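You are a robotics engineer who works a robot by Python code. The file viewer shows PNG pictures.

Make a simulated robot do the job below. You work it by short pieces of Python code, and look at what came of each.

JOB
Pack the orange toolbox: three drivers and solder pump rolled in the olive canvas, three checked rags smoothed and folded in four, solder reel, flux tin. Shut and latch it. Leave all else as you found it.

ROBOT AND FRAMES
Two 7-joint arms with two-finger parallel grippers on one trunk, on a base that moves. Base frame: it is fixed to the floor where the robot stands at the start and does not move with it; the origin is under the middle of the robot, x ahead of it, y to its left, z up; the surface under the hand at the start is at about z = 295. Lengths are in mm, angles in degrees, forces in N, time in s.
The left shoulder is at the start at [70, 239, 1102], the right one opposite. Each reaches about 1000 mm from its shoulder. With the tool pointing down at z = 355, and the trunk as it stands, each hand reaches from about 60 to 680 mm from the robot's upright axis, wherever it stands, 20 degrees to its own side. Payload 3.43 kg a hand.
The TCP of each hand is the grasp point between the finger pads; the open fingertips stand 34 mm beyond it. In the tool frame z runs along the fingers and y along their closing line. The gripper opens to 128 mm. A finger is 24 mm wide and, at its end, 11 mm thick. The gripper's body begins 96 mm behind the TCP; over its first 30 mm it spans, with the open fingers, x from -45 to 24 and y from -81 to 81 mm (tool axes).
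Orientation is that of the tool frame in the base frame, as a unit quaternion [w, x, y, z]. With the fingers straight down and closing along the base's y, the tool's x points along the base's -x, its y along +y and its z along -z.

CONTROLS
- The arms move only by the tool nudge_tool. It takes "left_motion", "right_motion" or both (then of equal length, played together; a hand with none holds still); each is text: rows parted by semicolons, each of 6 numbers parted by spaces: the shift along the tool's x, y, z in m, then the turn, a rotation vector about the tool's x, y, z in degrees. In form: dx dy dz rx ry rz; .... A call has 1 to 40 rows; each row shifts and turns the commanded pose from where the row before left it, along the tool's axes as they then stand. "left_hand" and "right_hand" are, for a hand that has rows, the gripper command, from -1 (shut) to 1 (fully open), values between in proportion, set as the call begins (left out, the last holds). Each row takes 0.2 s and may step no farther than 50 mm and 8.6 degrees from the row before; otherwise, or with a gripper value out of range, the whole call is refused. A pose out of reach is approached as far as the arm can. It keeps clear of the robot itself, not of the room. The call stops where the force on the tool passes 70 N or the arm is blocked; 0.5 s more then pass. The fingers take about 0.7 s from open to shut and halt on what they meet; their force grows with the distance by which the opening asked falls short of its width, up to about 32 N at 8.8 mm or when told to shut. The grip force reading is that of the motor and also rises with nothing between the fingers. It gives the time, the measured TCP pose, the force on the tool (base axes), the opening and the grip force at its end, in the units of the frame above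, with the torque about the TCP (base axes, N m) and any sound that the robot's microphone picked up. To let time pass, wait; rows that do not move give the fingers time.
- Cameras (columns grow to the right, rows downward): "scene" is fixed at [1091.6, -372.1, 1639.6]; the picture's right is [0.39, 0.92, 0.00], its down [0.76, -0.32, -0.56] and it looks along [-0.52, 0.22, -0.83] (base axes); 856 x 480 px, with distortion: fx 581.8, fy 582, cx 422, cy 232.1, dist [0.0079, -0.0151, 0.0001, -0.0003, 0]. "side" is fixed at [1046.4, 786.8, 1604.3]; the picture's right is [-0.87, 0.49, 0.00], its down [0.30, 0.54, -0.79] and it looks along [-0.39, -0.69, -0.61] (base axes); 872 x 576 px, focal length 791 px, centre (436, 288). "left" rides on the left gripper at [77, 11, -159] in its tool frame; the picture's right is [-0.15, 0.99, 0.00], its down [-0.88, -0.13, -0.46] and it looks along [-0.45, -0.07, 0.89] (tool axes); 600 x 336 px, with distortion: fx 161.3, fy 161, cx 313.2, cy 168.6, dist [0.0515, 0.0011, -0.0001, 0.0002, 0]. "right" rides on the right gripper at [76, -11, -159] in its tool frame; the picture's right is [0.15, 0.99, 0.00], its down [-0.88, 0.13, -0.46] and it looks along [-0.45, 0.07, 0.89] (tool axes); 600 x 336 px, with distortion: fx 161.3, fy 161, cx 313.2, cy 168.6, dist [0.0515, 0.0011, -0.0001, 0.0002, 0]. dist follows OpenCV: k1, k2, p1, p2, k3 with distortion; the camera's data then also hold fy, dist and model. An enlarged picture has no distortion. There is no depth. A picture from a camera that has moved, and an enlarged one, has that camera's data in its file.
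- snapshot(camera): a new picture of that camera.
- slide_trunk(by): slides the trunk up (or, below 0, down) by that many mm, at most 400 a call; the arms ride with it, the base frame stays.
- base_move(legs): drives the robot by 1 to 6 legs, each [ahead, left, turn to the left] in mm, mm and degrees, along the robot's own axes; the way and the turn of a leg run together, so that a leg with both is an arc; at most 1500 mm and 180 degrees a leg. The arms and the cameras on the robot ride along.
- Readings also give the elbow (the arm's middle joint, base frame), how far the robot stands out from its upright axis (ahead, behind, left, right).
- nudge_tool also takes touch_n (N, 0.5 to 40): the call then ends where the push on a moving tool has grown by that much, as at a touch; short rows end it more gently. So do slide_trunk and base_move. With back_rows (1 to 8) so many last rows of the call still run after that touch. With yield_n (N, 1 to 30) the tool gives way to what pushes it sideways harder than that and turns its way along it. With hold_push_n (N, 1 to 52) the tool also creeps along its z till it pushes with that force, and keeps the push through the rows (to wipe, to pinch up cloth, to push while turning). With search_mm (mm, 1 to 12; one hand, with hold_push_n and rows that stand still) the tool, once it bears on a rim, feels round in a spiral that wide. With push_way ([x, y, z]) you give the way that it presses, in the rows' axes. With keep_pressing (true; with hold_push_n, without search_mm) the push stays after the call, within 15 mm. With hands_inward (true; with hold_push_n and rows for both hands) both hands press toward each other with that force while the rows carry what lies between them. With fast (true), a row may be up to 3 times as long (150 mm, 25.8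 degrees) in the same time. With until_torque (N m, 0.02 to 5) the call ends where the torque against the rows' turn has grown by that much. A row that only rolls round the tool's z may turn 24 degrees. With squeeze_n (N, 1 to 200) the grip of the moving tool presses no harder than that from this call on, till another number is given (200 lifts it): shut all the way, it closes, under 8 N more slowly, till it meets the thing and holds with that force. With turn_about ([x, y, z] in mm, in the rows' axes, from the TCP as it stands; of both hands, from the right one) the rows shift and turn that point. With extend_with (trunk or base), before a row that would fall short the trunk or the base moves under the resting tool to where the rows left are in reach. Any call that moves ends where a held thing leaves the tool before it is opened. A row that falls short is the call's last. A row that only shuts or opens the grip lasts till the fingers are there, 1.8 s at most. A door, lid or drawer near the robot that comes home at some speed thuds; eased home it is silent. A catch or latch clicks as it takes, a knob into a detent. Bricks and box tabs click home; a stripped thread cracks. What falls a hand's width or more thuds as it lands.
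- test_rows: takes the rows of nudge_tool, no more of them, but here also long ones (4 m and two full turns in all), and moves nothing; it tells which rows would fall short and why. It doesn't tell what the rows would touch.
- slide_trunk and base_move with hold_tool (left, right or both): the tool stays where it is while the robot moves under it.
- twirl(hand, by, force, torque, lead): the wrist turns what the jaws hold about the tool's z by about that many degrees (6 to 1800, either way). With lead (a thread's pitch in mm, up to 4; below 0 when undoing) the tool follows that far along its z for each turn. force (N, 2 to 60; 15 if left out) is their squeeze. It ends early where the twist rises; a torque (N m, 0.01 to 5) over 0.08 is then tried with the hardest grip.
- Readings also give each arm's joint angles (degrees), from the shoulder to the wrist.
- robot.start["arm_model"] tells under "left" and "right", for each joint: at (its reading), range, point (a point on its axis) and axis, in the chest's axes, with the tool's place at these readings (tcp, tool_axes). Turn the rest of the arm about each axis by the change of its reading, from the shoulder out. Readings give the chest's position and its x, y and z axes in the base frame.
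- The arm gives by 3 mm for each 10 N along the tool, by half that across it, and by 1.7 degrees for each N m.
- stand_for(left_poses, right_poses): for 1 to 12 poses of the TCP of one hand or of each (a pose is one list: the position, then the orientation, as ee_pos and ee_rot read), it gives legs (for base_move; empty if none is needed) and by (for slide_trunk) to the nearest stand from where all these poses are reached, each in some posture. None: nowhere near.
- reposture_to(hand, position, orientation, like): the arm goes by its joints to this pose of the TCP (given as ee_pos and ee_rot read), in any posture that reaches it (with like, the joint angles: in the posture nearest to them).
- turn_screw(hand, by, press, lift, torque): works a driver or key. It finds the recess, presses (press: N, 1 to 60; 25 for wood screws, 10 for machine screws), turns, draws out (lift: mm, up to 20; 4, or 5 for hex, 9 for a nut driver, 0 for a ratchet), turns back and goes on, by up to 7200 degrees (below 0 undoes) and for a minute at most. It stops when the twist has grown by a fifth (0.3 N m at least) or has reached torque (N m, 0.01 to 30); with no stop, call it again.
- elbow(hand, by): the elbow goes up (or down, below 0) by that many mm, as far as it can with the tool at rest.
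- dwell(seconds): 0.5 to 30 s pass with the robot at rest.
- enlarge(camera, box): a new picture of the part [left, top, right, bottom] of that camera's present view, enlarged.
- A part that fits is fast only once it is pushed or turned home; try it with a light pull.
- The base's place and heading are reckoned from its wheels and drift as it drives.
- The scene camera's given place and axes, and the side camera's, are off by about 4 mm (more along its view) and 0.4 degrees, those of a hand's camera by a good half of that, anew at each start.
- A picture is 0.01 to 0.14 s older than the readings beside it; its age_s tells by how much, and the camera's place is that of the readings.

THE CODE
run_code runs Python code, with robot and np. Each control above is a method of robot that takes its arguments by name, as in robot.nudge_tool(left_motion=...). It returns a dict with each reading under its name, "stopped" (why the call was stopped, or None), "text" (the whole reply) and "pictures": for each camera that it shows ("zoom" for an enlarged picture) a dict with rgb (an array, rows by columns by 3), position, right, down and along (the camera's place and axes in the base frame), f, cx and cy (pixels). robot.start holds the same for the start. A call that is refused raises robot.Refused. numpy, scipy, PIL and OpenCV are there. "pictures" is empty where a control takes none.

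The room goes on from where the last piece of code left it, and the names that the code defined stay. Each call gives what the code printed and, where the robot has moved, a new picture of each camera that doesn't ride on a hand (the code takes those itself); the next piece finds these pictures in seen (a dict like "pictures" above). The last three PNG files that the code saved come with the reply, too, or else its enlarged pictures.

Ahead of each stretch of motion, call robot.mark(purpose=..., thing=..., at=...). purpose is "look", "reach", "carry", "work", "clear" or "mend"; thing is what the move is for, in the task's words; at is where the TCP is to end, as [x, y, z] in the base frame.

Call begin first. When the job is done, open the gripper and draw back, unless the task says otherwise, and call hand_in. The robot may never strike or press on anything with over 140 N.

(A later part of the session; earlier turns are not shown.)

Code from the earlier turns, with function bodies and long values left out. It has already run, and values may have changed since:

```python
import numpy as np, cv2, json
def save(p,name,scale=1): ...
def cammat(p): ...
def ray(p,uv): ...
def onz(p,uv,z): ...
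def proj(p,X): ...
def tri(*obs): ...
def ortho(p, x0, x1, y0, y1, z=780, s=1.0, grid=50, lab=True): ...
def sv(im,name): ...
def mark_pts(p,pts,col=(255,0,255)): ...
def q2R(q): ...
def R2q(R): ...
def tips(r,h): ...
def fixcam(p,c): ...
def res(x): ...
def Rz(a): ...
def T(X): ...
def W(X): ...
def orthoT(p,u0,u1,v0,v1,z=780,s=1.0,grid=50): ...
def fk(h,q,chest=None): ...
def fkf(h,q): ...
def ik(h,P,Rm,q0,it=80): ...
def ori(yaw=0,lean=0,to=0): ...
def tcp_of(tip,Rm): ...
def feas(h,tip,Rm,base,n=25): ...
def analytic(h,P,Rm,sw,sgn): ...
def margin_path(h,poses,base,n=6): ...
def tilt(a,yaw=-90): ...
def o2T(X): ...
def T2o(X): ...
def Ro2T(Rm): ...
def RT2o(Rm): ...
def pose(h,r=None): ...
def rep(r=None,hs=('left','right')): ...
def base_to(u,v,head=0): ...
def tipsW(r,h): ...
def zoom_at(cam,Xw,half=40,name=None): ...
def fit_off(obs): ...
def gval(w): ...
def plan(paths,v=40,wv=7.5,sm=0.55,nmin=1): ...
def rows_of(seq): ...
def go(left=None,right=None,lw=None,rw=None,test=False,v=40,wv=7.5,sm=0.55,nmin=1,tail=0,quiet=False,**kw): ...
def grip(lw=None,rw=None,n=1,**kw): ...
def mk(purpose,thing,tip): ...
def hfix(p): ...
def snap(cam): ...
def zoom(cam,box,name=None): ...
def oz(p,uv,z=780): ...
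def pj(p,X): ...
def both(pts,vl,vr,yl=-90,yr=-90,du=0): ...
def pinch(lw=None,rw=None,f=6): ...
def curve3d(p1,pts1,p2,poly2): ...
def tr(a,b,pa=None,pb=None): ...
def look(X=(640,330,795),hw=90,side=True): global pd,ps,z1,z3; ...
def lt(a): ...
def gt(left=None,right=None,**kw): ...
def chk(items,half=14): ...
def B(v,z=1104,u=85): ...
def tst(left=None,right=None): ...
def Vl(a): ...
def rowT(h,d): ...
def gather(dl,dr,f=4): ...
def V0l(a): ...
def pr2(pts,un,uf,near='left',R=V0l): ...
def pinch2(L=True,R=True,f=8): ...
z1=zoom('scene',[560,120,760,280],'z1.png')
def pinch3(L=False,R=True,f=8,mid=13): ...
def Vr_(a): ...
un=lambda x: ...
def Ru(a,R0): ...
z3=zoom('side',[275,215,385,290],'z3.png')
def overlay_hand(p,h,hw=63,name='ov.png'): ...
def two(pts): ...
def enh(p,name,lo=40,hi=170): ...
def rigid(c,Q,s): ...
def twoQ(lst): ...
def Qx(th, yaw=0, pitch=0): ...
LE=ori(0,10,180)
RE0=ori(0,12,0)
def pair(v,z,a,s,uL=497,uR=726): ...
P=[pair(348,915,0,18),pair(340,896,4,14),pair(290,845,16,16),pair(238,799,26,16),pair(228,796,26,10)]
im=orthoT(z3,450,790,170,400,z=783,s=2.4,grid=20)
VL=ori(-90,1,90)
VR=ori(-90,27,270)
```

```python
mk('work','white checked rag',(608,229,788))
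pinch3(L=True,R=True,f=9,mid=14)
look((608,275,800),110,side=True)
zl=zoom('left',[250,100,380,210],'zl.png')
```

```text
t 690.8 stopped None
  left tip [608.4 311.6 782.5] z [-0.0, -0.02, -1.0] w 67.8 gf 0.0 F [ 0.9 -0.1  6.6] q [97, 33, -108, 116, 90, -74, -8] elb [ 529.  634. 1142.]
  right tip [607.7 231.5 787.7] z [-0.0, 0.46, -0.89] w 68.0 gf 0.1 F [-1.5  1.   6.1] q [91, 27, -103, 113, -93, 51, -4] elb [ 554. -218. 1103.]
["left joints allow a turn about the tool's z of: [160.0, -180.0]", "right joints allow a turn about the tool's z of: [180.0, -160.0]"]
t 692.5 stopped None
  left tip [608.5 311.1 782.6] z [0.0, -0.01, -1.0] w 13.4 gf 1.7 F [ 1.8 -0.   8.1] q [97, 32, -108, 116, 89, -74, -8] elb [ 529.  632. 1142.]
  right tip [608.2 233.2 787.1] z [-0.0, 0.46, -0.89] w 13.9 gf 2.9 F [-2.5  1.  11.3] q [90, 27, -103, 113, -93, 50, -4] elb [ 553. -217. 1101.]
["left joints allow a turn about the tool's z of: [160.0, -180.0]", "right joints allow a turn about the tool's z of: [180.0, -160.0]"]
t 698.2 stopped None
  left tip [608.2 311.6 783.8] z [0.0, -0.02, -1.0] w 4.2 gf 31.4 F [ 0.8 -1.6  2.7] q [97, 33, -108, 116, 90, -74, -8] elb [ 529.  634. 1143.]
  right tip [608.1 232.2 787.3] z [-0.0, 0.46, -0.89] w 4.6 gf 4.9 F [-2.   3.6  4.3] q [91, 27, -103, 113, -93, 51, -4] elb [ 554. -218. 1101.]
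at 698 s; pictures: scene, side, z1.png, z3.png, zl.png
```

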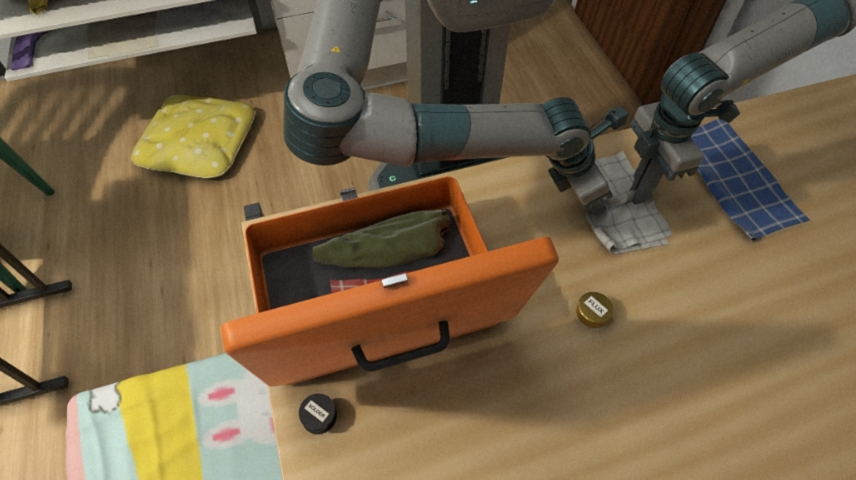

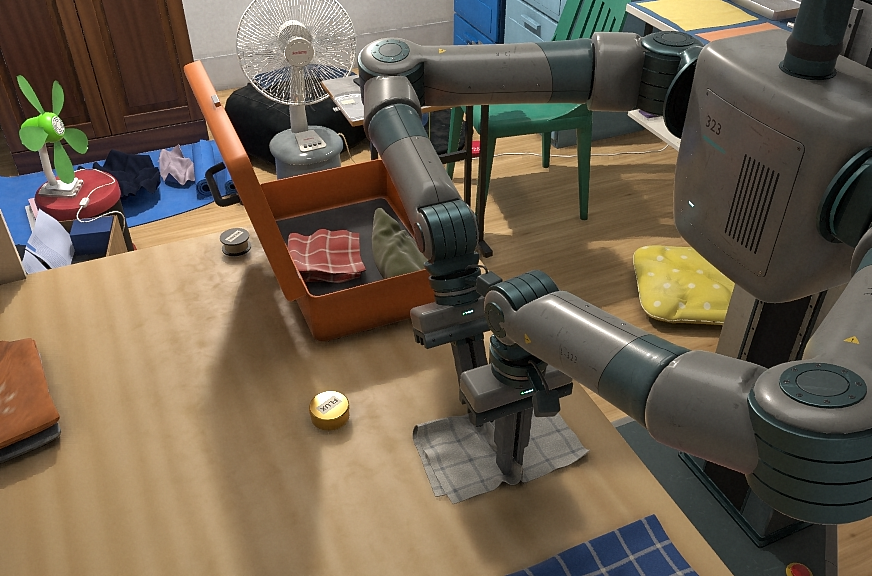

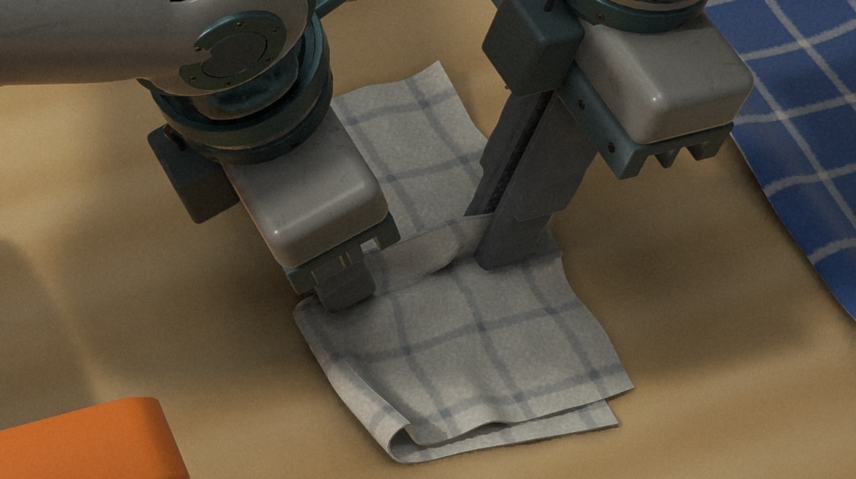

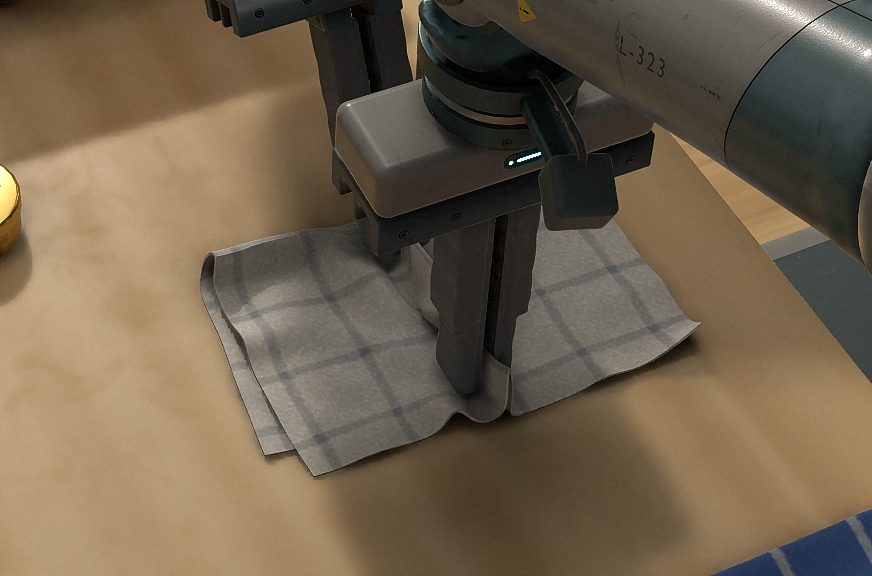

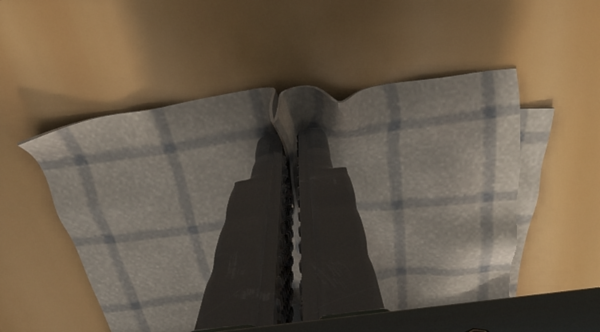

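```python
dL=np.array([0,40.5,-1.8]); dR=np.array([0,-40.5,1.8])
mk('carry','white checked rag',(625,110,1000))
gt(**two([((608,272,830),0,14),((608,272,900),0,22),((616,230,975),0,28),((625,150,1000),0,28)]),tail=2)
look((625,150,940),110,side=True)
enh(z3,'z3.png',20,200); enh(z1,'z1.png',0,190)
```

```text
["left joints allow a turn about the tool's z of: [170.0, -220.0]", "right joints allow a turn about the tool's z of: [230.0, -160.0]"]
t 701.9 stopped None
  left tip [625.4 188.9 998.1] z [-0.0, -0.02, -1.0] w 4.2 gf 32.3 F [ 0.8 -2.   0.2] q [114, 17, -95, 100, 112, -87, -9] elb [ 539.  523. 1270.]
  right tip [ 623.9  108.3 1000.6] z [0.01, 0.46, -0.89] w 4.4 gf 4.0 F [-1.4  5.  -0.1] q [106, 43, -90, 113, -66, 70, -20] elb [ 479. -320. 1200.]
at 702 s; pictures: scene, side, z3.png, z1.png
```

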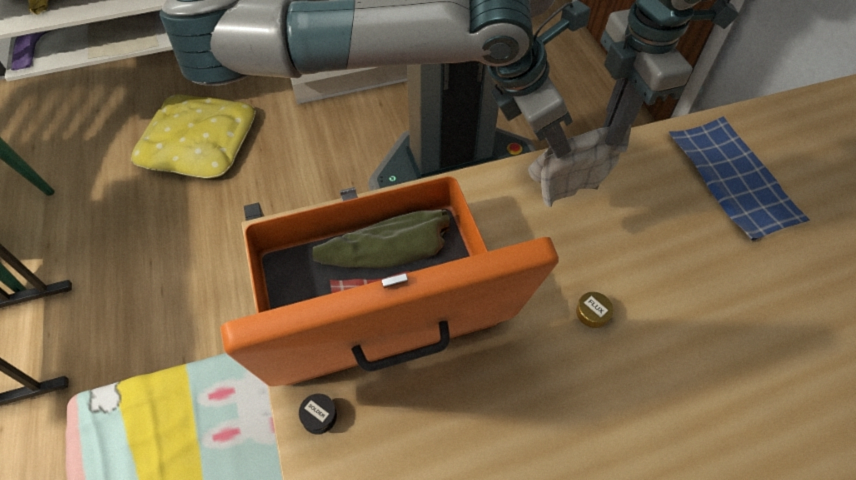

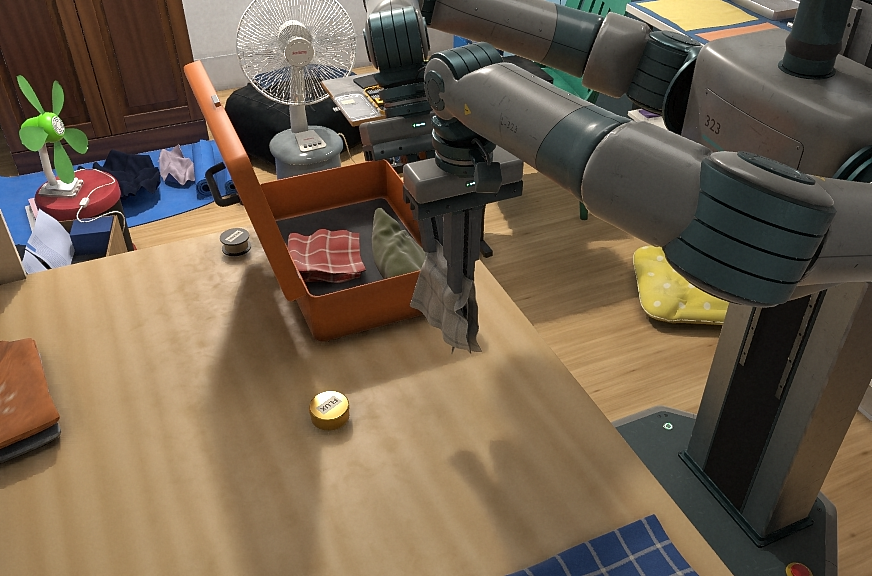

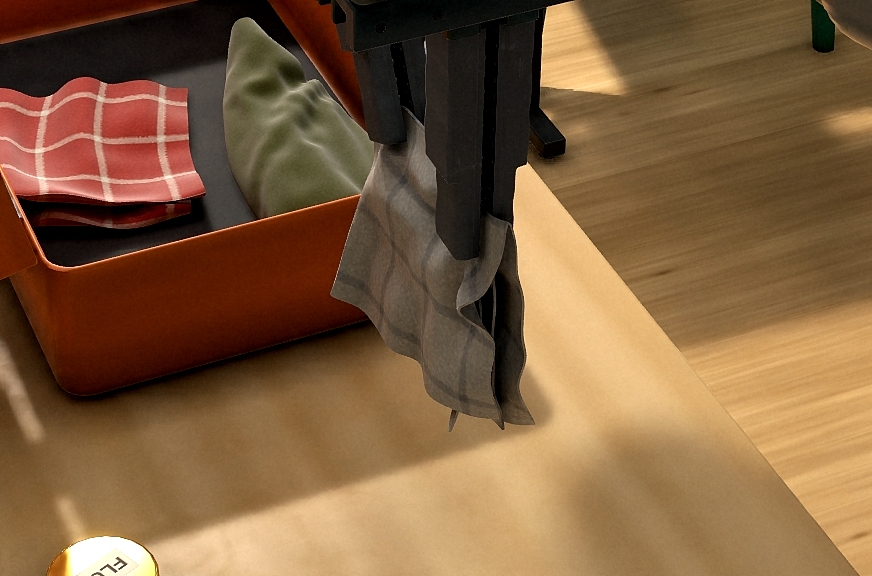

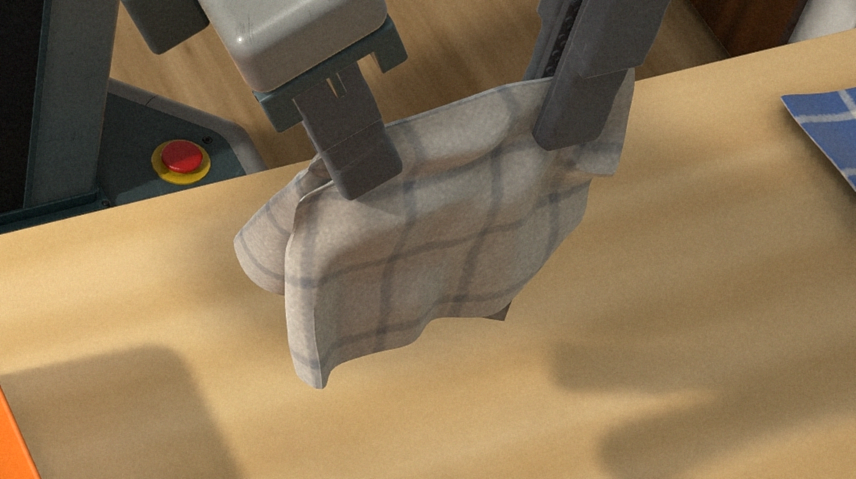

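```python
print('rear spine',tr((322,388),(331,294),z1,z3))
print('under corner',tr((504,320),(451,431),z1,z3))
print('ridge open end',tr((634,68),(512,224),z1,z3))
print('mid bottom',tr((375,352),(388,345),z1,z3))
for z in (890,900): print(z,'front top corner',np.round(oz(z3,(535,424),z)),'rear top corner',np.round(oz(z3,(503,429),z)),'front spine',np.round(oz(z1,(234,243),z)))
zr=zoom('right',[240,100,380,220],'zr.png')
```

```text
rear spine (array([657.4,  94. , 905.8]), array([0.1, 0.1]))
under corner (array([636.1, 190.2, 888.3]), array([0.3, 0.3]))
ridge open end (array([ 622.9,  214.5, 1020.4]), array([3.5, 3.5]))
mid bottom (array([640.7, 127.8, 894.6]), array([0.8, 0.8]))
890 front top corner [598. 203. 890.] rear top corner [614. 200. 890.] front spine [565.  98. 890.]
900 front top corner [604. 212. 900.] rear top corner [619. 210. 900.] front spine [572.  93. 900.]
at 702 s; pictures: zr.png
```

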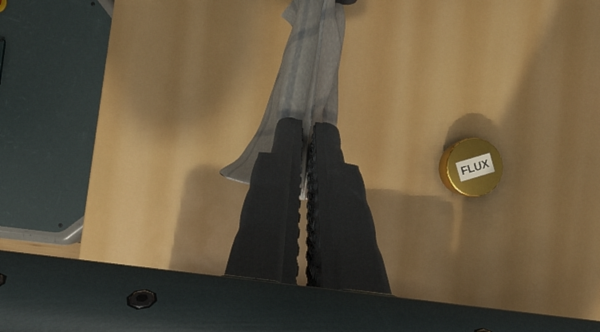

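```python
dL=np.array([0,40,-1.6]); dR=np.array([0,-40,1.6])
mk('carry','white checked rag',(731,-138,805))
gt(**two([((612,-40,1000),0,32),((606,-98,975),0,25),((612,-98,935),0,18),((632,-98,910),0,14),((668,-98,882),0,14)]))
look((670,-100,850),110,side=True)
enh(z3,'z3.png',10,190)
zl=zoom('left',[220,60,420,230],'zl.png')
```

```text
["left joints allow a turn about the tool's z of: [150.0, -190.0]", "right joints allow a turn about the tool's z of: [240.0, -110.0]"]
t 706.3 stopped None
  left tip [666.4 -58.2 880. ] z [-0.0, -0.02, -1.0] w 4.2 gf 32.1 F [ 0.6 -3.6  0. ] q [102, -18, -100, 59, 107, -83, -15] elb [ 546.  266. 1180.]
  right tip [ 666.6 -139.1  884.3] z [-0.0, 0.45, -0.89] w 4.4 gf 3.9 F [-1.9  4.5  0.2] q [94, 65, -92, 100, -66, 76, -57] elb [ 369. -426. 1120.]
at 706 s; pictures: scene, side, z1.png, z3.png, zl.png
```

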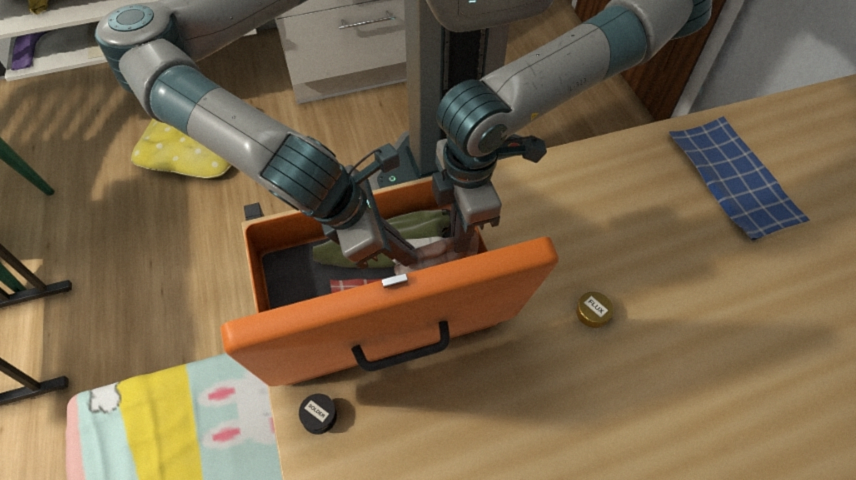

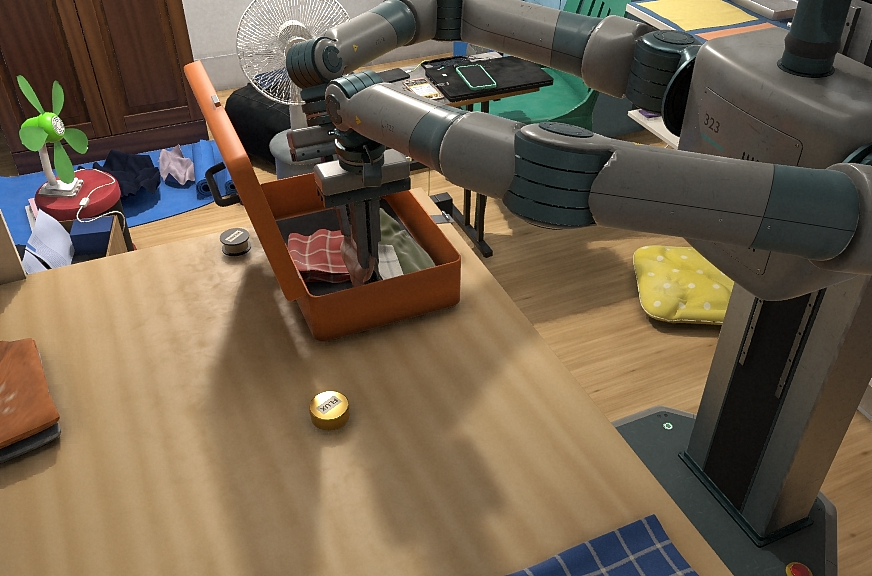

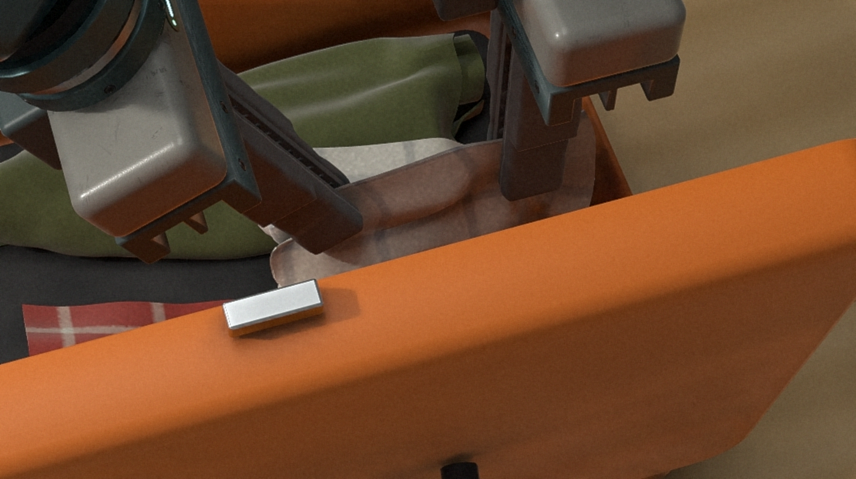

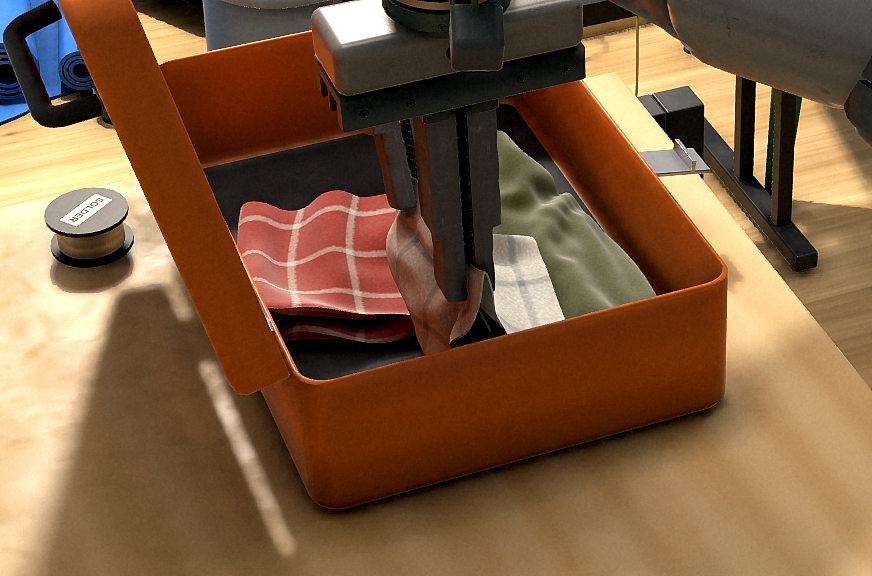

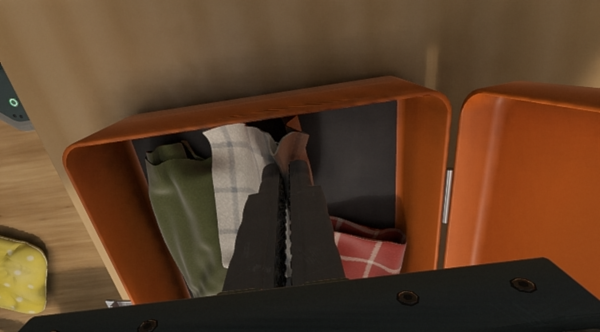

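```python
zl=zoom('left',[285,95,345,150],'zl.png'); enh(zl,'zl.png',0,160)
zr=zoom('right',[240,60,400,220],'zr.png'); enh(zr,'zr.png',0,160)
```

```text
at 706 s; pictures: zl.png, zr.png
```

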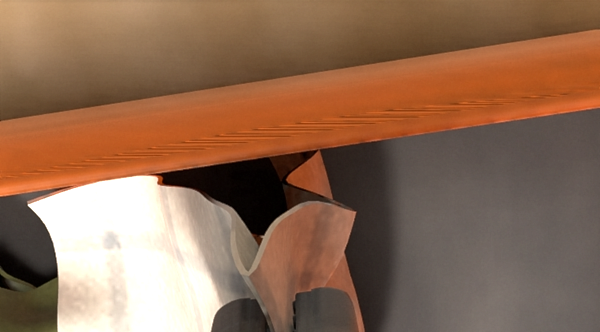

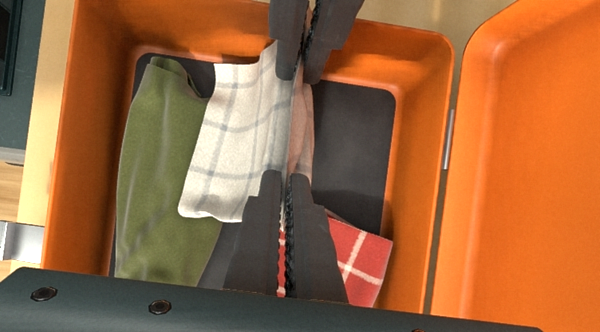

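```python
for a in [(320,150),(287,180),(275,157),(330,195),(358,300)]:
    print(a,[tuple(np.round(oz(zl,a,z))) for z in (796,815,835)])
for a in [(311,85),(313,130),(308,172),(216,65),(179,210)]:
    print(a,[tuple(np.round(oz(zr,a,z))) for z in (796,815,835)])
z3=zoom('side',[335,235,405,290],'z3.png'); enh(z3,'z3.png',0,120)
```

```text
(320, 150) [(np.float64(680.0), np.float64(-35.0), np.float64(796.0)), (np.float64(680.0), np.float64(-32.0), np.float64(815.0)), (np.float64(679.0), np.float64(-27.0), np.float64(835.0))]
(287, 180) [(np.float64(670.0), np.float64(-42.0), np.float64(796.0)), (np.float64(670.0), np.float64(-38.0), np.float64(815.0)), (np.float64(671.0), np.float64(-33.0), np.float64(835.0))]
(275, 157) [(np.float64(667.0), np.float64(-36.0), np.float64(796.0)), (np.float64(668.0), np.float64(-32.0), np.float64(815.0)), (np.float64(669.0), np.float64(-27.0), np.float64(835.0))]
(330, 195) [(np.float64(681.0), np.float64(-48.0), np.float64(796.0)), (np.float64(681.0), np.float64(-43.0), np.float64(815.0)), (np.float64(680.0), np.float64(-38.0), np.float64(835.0))]
(358, 300) [(np.float64(685.0), np.float64(-80.0), np.float64(796.0)), (np.float64(685.0), np.float64(-73.0), np.float64(815.0)), (np.float64(684.0), np.float64(-65.0), np.float64(835.0))]
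(311, 85) [(np.float64(682.0), np.float64(-34.0), np.float64(796.0)), (np.float64(680.0), np.float64(-42.0), np.float64(815.0)), (np.float64(678.0), np.float64(-51.0), np.float64(835.0))]
(313, 130) [(np.float64(688.0), np.float64(-73.0), np.float64(796.0)), (np.float64(686.0), np.float64(-79.0), np.float64(815.0)), (np.float64(684.0), np.float64(-84.0), np.float64(835.0))]
(308, 172) [(np.float64(689.0), np.float64(-110.0), np.float64(796.0)), (np.float64(687.0), np.float64(-113.0), np.float64(815.0)), (np.float64(684.0), np.float64(-117.0), np.float64(835.0))]
(216, 65) [(np.float64(598.0), np.float64(-30.0), np.float64(796.0)), (np.float64(602.0), np.float64(-38.0), np.float64(815.0)), (np.float64(606.0), np.float64(-47.0), np.float64(835.0))]
(179, 210) [(np.float64(583.0), np.float64(-158.0), np.float64(796.0)), (np.float64(587.0), np.float64(-158.0), np.float64(815.0)), (np.float64(592.0), np.float64(-158.0), np.float64(835.0))]
at 706 s; pictures: z3.png
```

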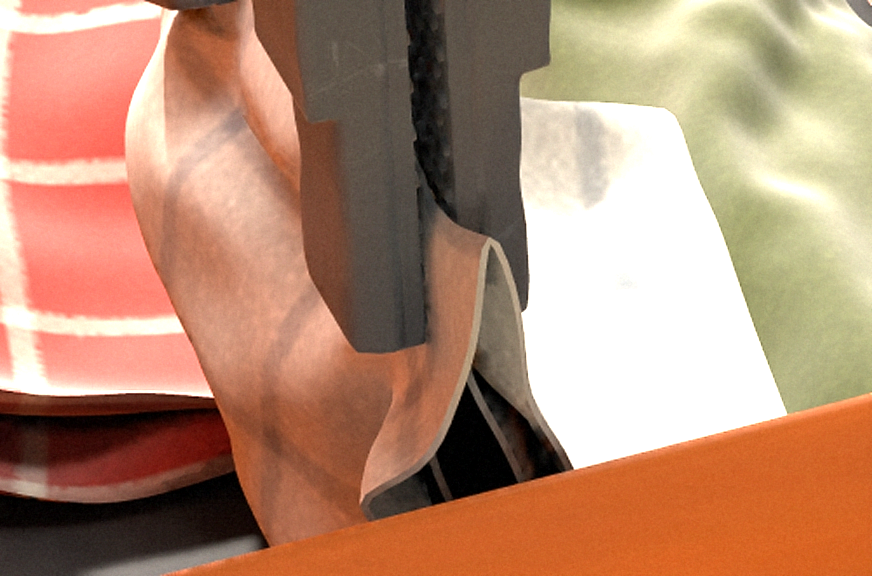

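```python
gt(**two([((704,-99,845),0,14),((731,-99,808),-1,12),((733,-99,804),-1,8)]),touch_n=15)
look((690,-100,820),100,side=True)
enh(z3,'z3.png',10,190)
zr=zoom('right',[220,70,400,230],'zr.png'); enh(zr,'zr.png',0,200)
zl=zoom('left',[220,70,400,230],'zl.png'); enh(zl,'zl.png',0,200)
```

```text
["left joints allow a turn about the tool's z of: [140.0, -200.0]", "right joints allow a turn about the tool's z of: [260.0, -100.0]"]
t 711.3 stopped None
  left tip [732.9 -57.6 803.1] z [0.02, -0.02, -1.0] w 4.2 gf 32.2 F [-0.3 -2.6  0.9] q [87, -23, -89, 40, 86, -87, -28] elb [ 536.  232. 1085.]
  right tip [ 733.6 -138.3  807.1] z [0.01, 0.46, -0.89] w 4.4 gf 4.4 F [0.  2.7 1.3] q [88, 57, -96, 86, -66, 70, -67] elb [ 418. -394. 1094.]
at 711 s; pictures: scene, side, z3.png, zr.png, zl.png
```

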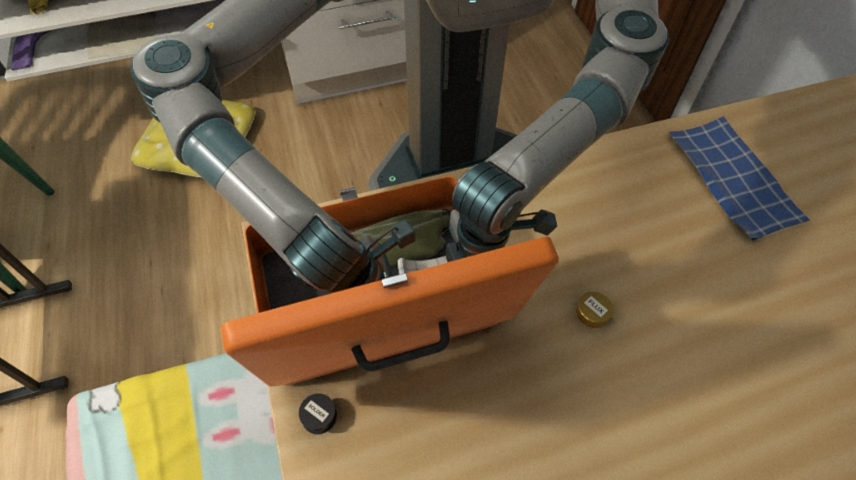

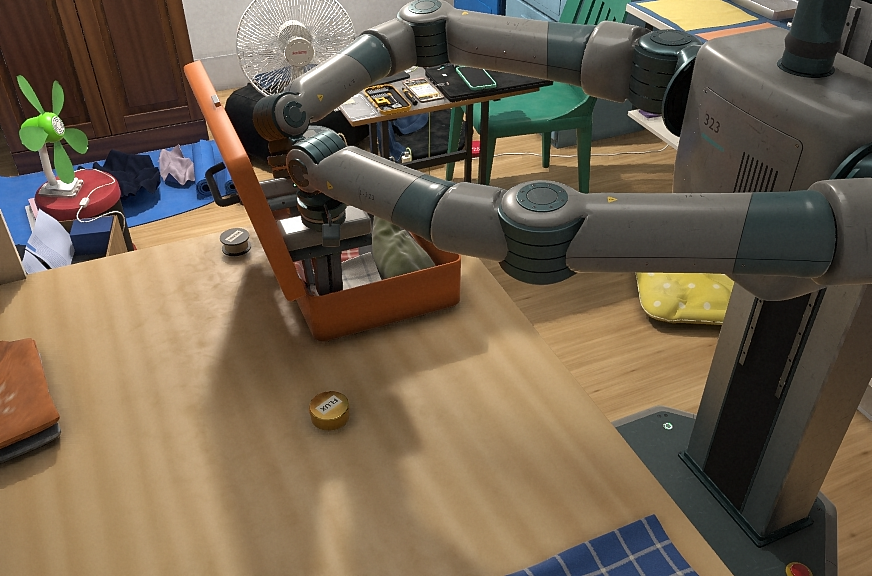

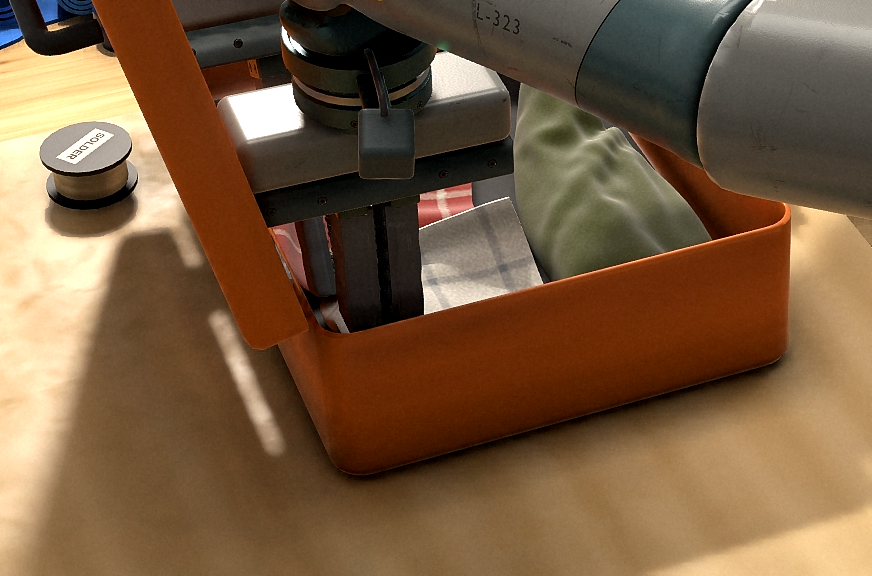

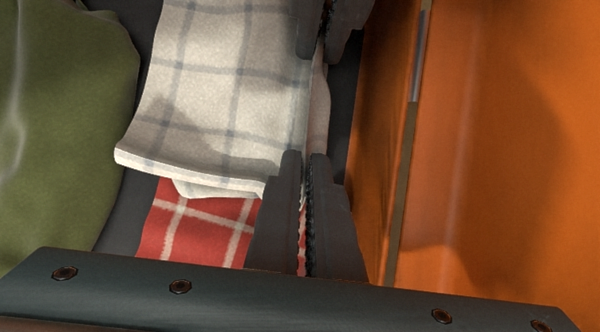

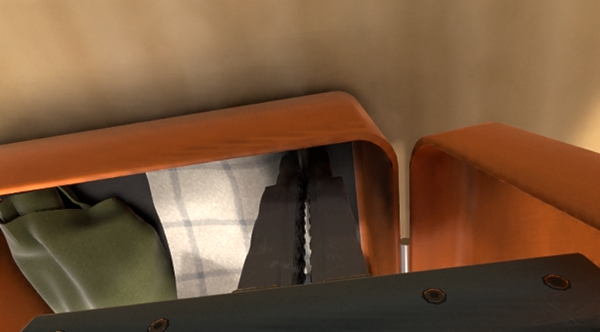

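```python
zr=zoom('right',[240,100,340,190],'zr.png'); enh(zr,'zr.png',0,220)
im=orthoT(zr,600,780,-200,-10,z=803,s=3.5,grid=20); sv(im,'o2.png')
im=orthoT(zl,600,780,-200,-10,z=800,s=3.5,grid=20); sv(im,'o1.png')
```

```text
at 711 s; pictures: zr.png, o2.png, o1.png
```

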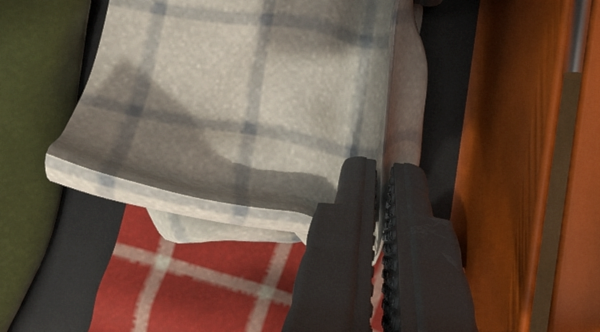

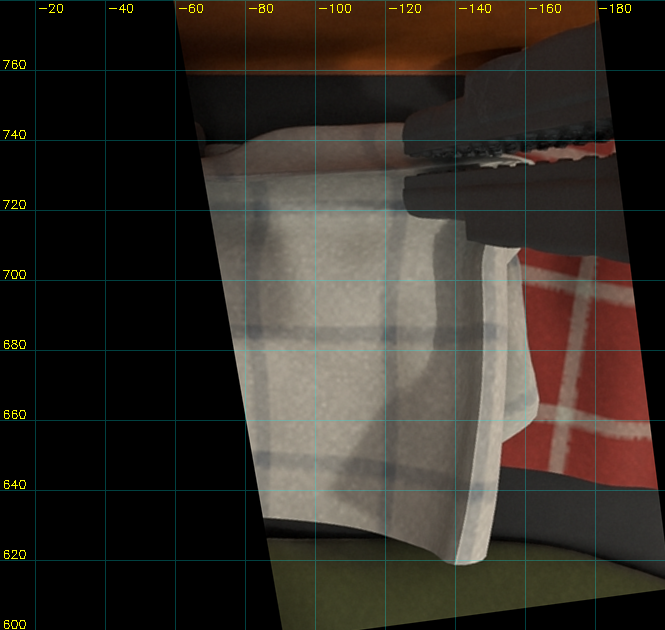

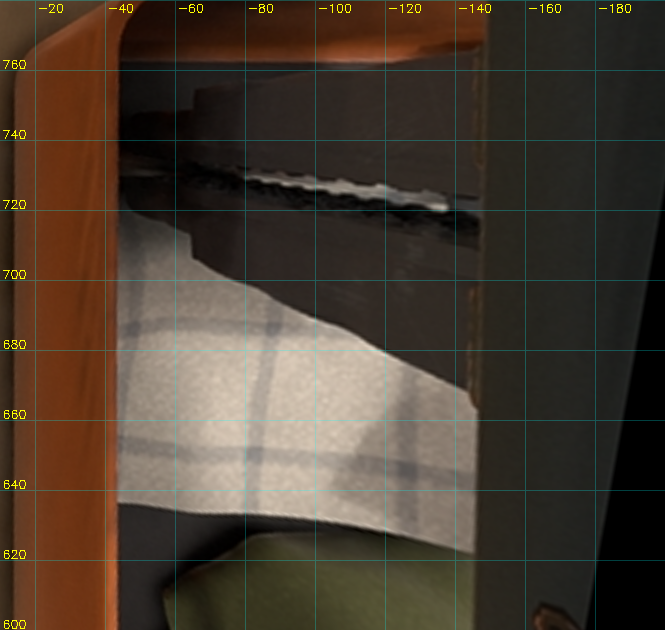

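```python
mk('mend','white checked rag',(733,-139,805))
gt(**two([((700,-100,860),3,20),((645,-100,922),12,22),((604,-100,936),22,18),((606,-100,914),22,10),((626,-100,892),20,10)]))
look((650,-100,850),100,side=True)
enh(z3,'z3.png',10,190)
zr=zoom('right',[240,70,400,220],'zr.png'); enh(zr,'zr.png',0,200)
zl=zoom('left',[240,70,400,200],'zl.png'); enh(zl,'zl.png',0,180)
```

```text
["left joints allow a turn about the tool's z of: [150.0, -200.0]", "right joints allow a turn about the tool's z of: [240.0, -120.0]"]
t 715.7 stopped None
  left tip [625.8 -59.1 890.8] z [-0.34, -0.02, -0.94] w 4.2 gf 32.0 F [-0.5 -0.7 -1.2] q [92, -22, -83, 43, 105, -102, -22] elb [ 540.  238. 1119.]
  right tip [ 625.9 -138.8  892.8] z [-0.31, 0.45, -0.84] w 4.4 gf 4.3 F [0.1 1.7 1.1] q [96, 60, -96, 92, -54, 91, -54] elb [ 400. -406. 1126.]
at 716 s; pictures: scene, side, z3.png, zr.png, zl.png
```

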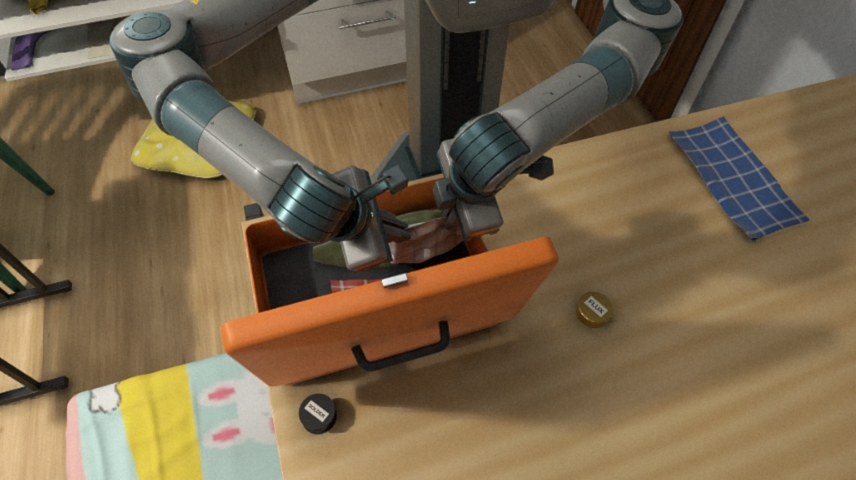

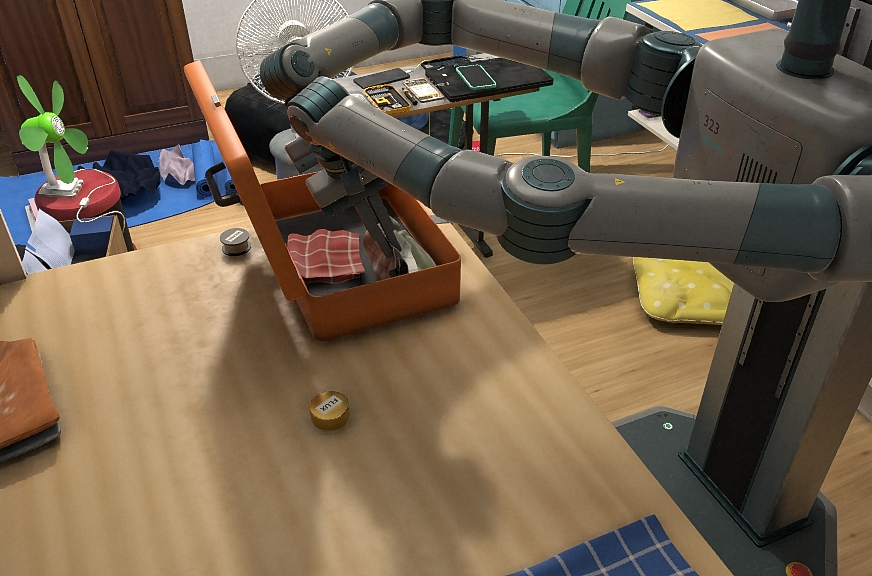

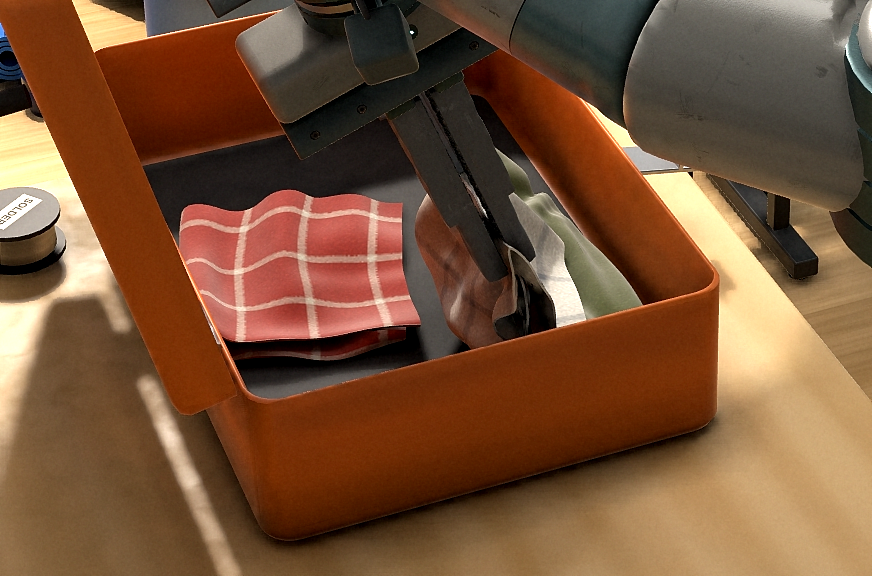

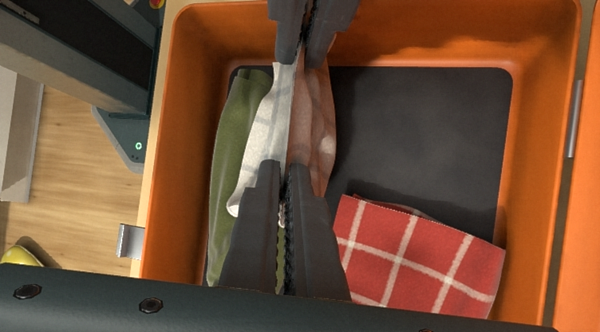

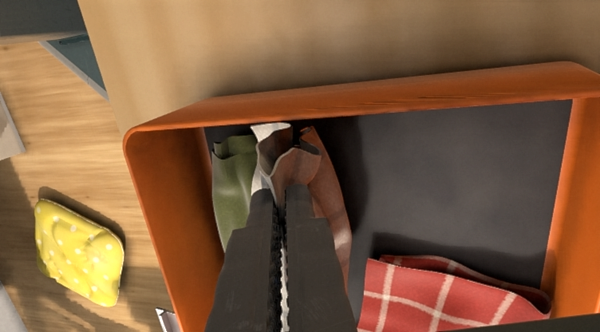

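```python
gt(**two([((668,-100,868),12,14),((706,-100,838),4,14),((731,-100,810),-1,12)]))
gt(**two([((734,-100,804),-1,8)]),touch_n=15)
look((690,-100,820),100,side=True)
enh(z3,'z3.png',10,190)
zr=zoom('right',[220,70,400,230],'zr.png'); enh(zr,'zr.png',0,200)
im=orthoT(zr,600,780,-200,-10,z=803,s=3.5,grid=20); sv(im,'o2.png')
```

```text
["left joints allow a turn about the tool's z of: [140.0, -200.0]", "right joints allow a turn about the tool's z of: [260.0, -100.0]"]
t 718.8 stopped None
  left tip [730.2 -59.3 808.3] z [0.01, -0.02, -1.0] w 4.2 gf 32.6 F [-0.4 -2.3 -0.1] q [87, -23, -89, 39, 87, -88, -28] elb [ 536.  230. 1089.]
  right tip [ 731.2 -139.9  812.2] z [0.02, 0.46, -0.89] w 4.4 gf 4.4 F [-0.7  2.8  0.5] q [88, 58, -95, 87, -67, 70, -66] elb [ 414. -396. 1095.]
["left joints allow a turn about the tool's z of: [140.0, -200.0]", "right joints allow a turn about the tool's z of: [260.0, -100.0]"]
t 719.8 stopped None
  left tip [733.7 -59.  804.3] z [0.02, -0.02, -1.0] w 4.2 gf 32.0 F [-0.1 -2.7  3. ] q [86, -23, -88, 39, 85, -88, -28] elb [ 536.  230. 1084.]
  right tip [ 733.7 -139.6  806.2] z [0.01, 0.45, -0.89] w 4.4 gf 3.7 F [0.6 2.8 0. ] q [87, 57, -95, 86, -67, 70, -67] elb [ 418. -394. 1092.]
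at 720 s; pictures: scene, side, z3.png, zr.png, o2.png
```

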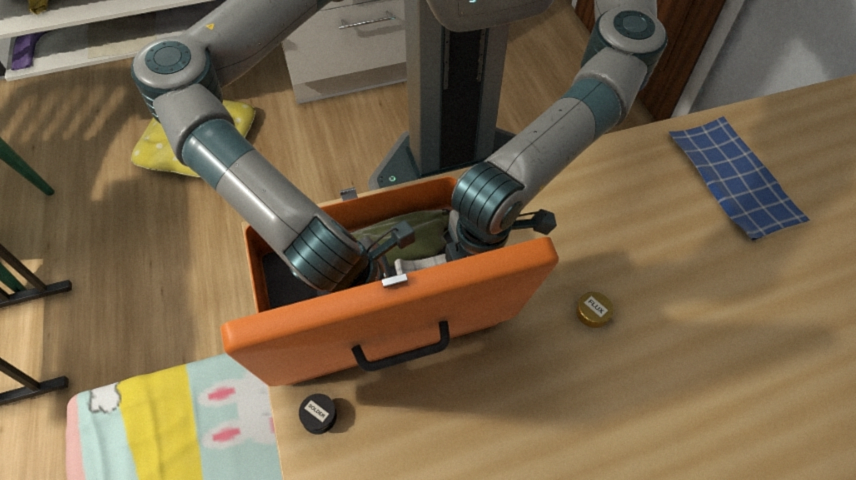

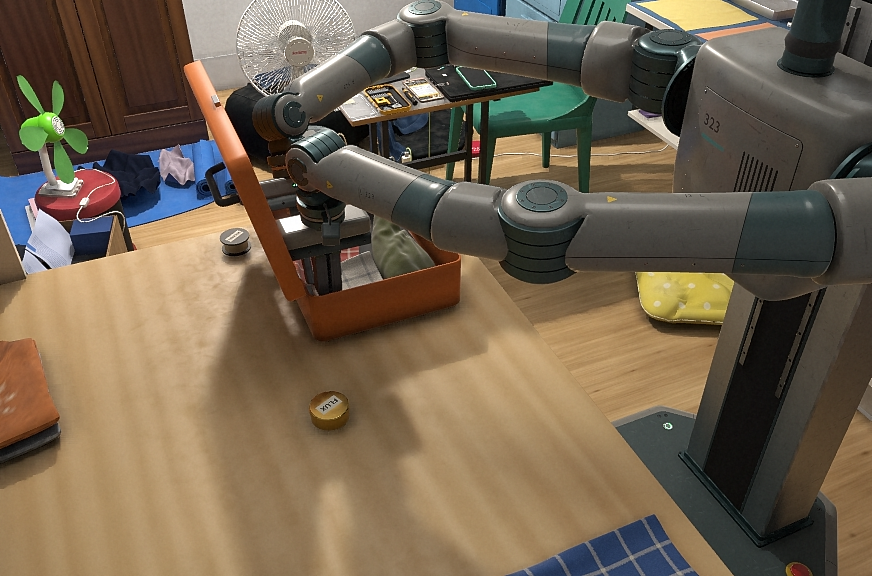

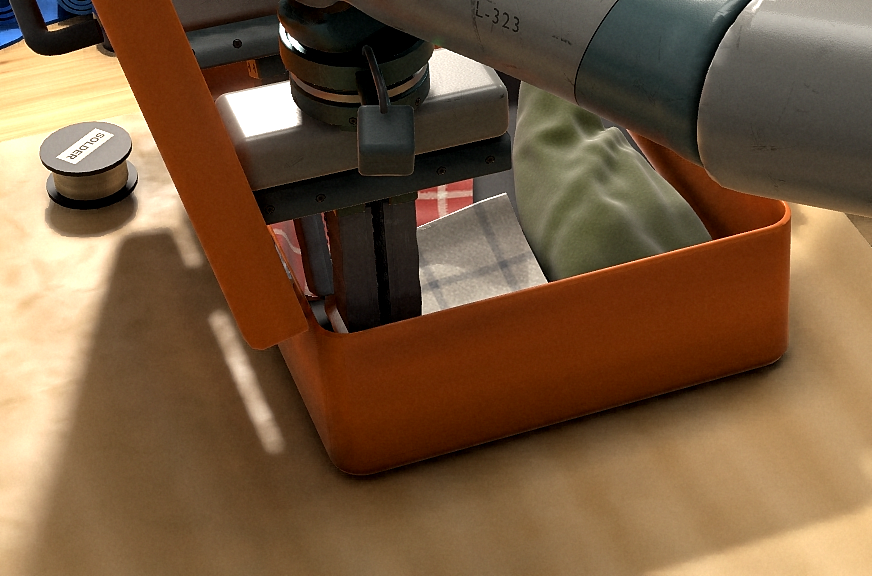

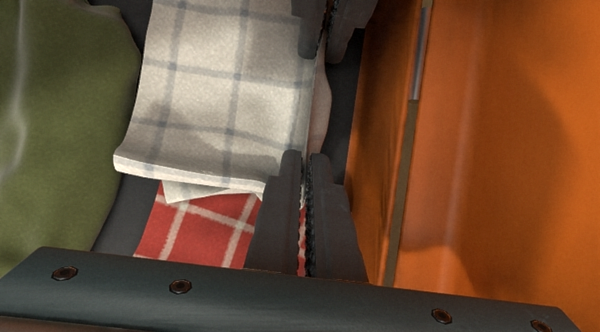

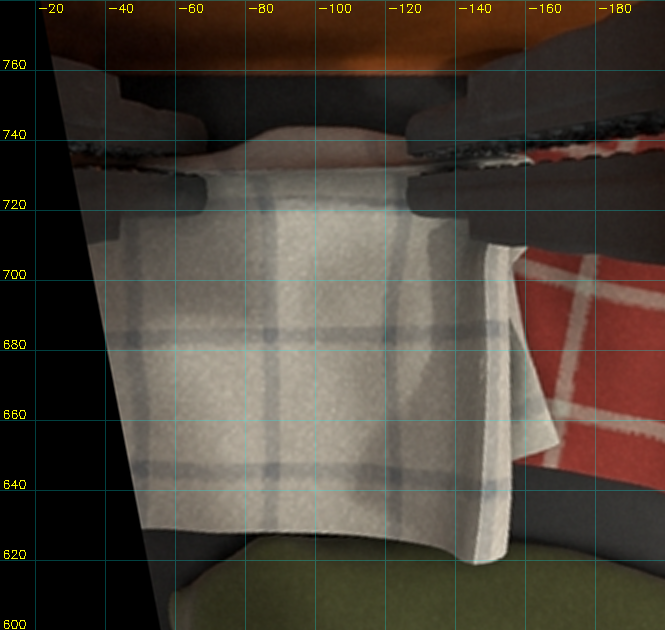

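```python
mk('clear','white checked rag',(690,-120,920))
go(**two([((734,-100,807),-1,8)]),lw=16,rw=16,tail=1,quiet=True)
gt(**two([((741,-100,817),-4,8),((742,-100,840),-5,12),((715,-95,890),-4,25),((680,-70,930),0,30)]))
look((690,-100,810),90,side=True)
enh(z3,'z3.png',10,190)
zr=zoom('right',[240,70,420,230],'zr.png'); enh(zr,'zr.png',0,200)
im=orthoT(zr,600,780,-200,-10,z=803,s=3.5,grid=20); sv(im,'o2.png')
```

```text
["left joints allow a turn about the tool's z of: [0.0, 0.0]", "right joints allow a turn about the tool's z of: [260.0, -100.0]"]
["left joints allow a turn about the tool's z of: [150.0, -190.0]", "right joints allow a turn about the tool's z of: [240.0, -120.0]"]
t 724.1 stopped None
  left tip [680.  -30.2 927.4] z [-0.01, -0.02, -1.0] w 16.2 gf 0.0 F [ 0.5 -0.8 -0.5] q [97, -14, -84, 60, 95, -96, -15] elb [ 558.  291. 1159.]
  right tip [ 680.5 -109.3  932.4] z [-0.0, 0.46, -0.89] w 16.4 gf 0.1 F [ 0.2 -0.1 -0.4] q [99, 61, -92, 98, -63, 79, -53] elb [ 393. -410. 1141.]
at 724 s; pictures: scene, side, z3.png, zr.png, o2.png
```

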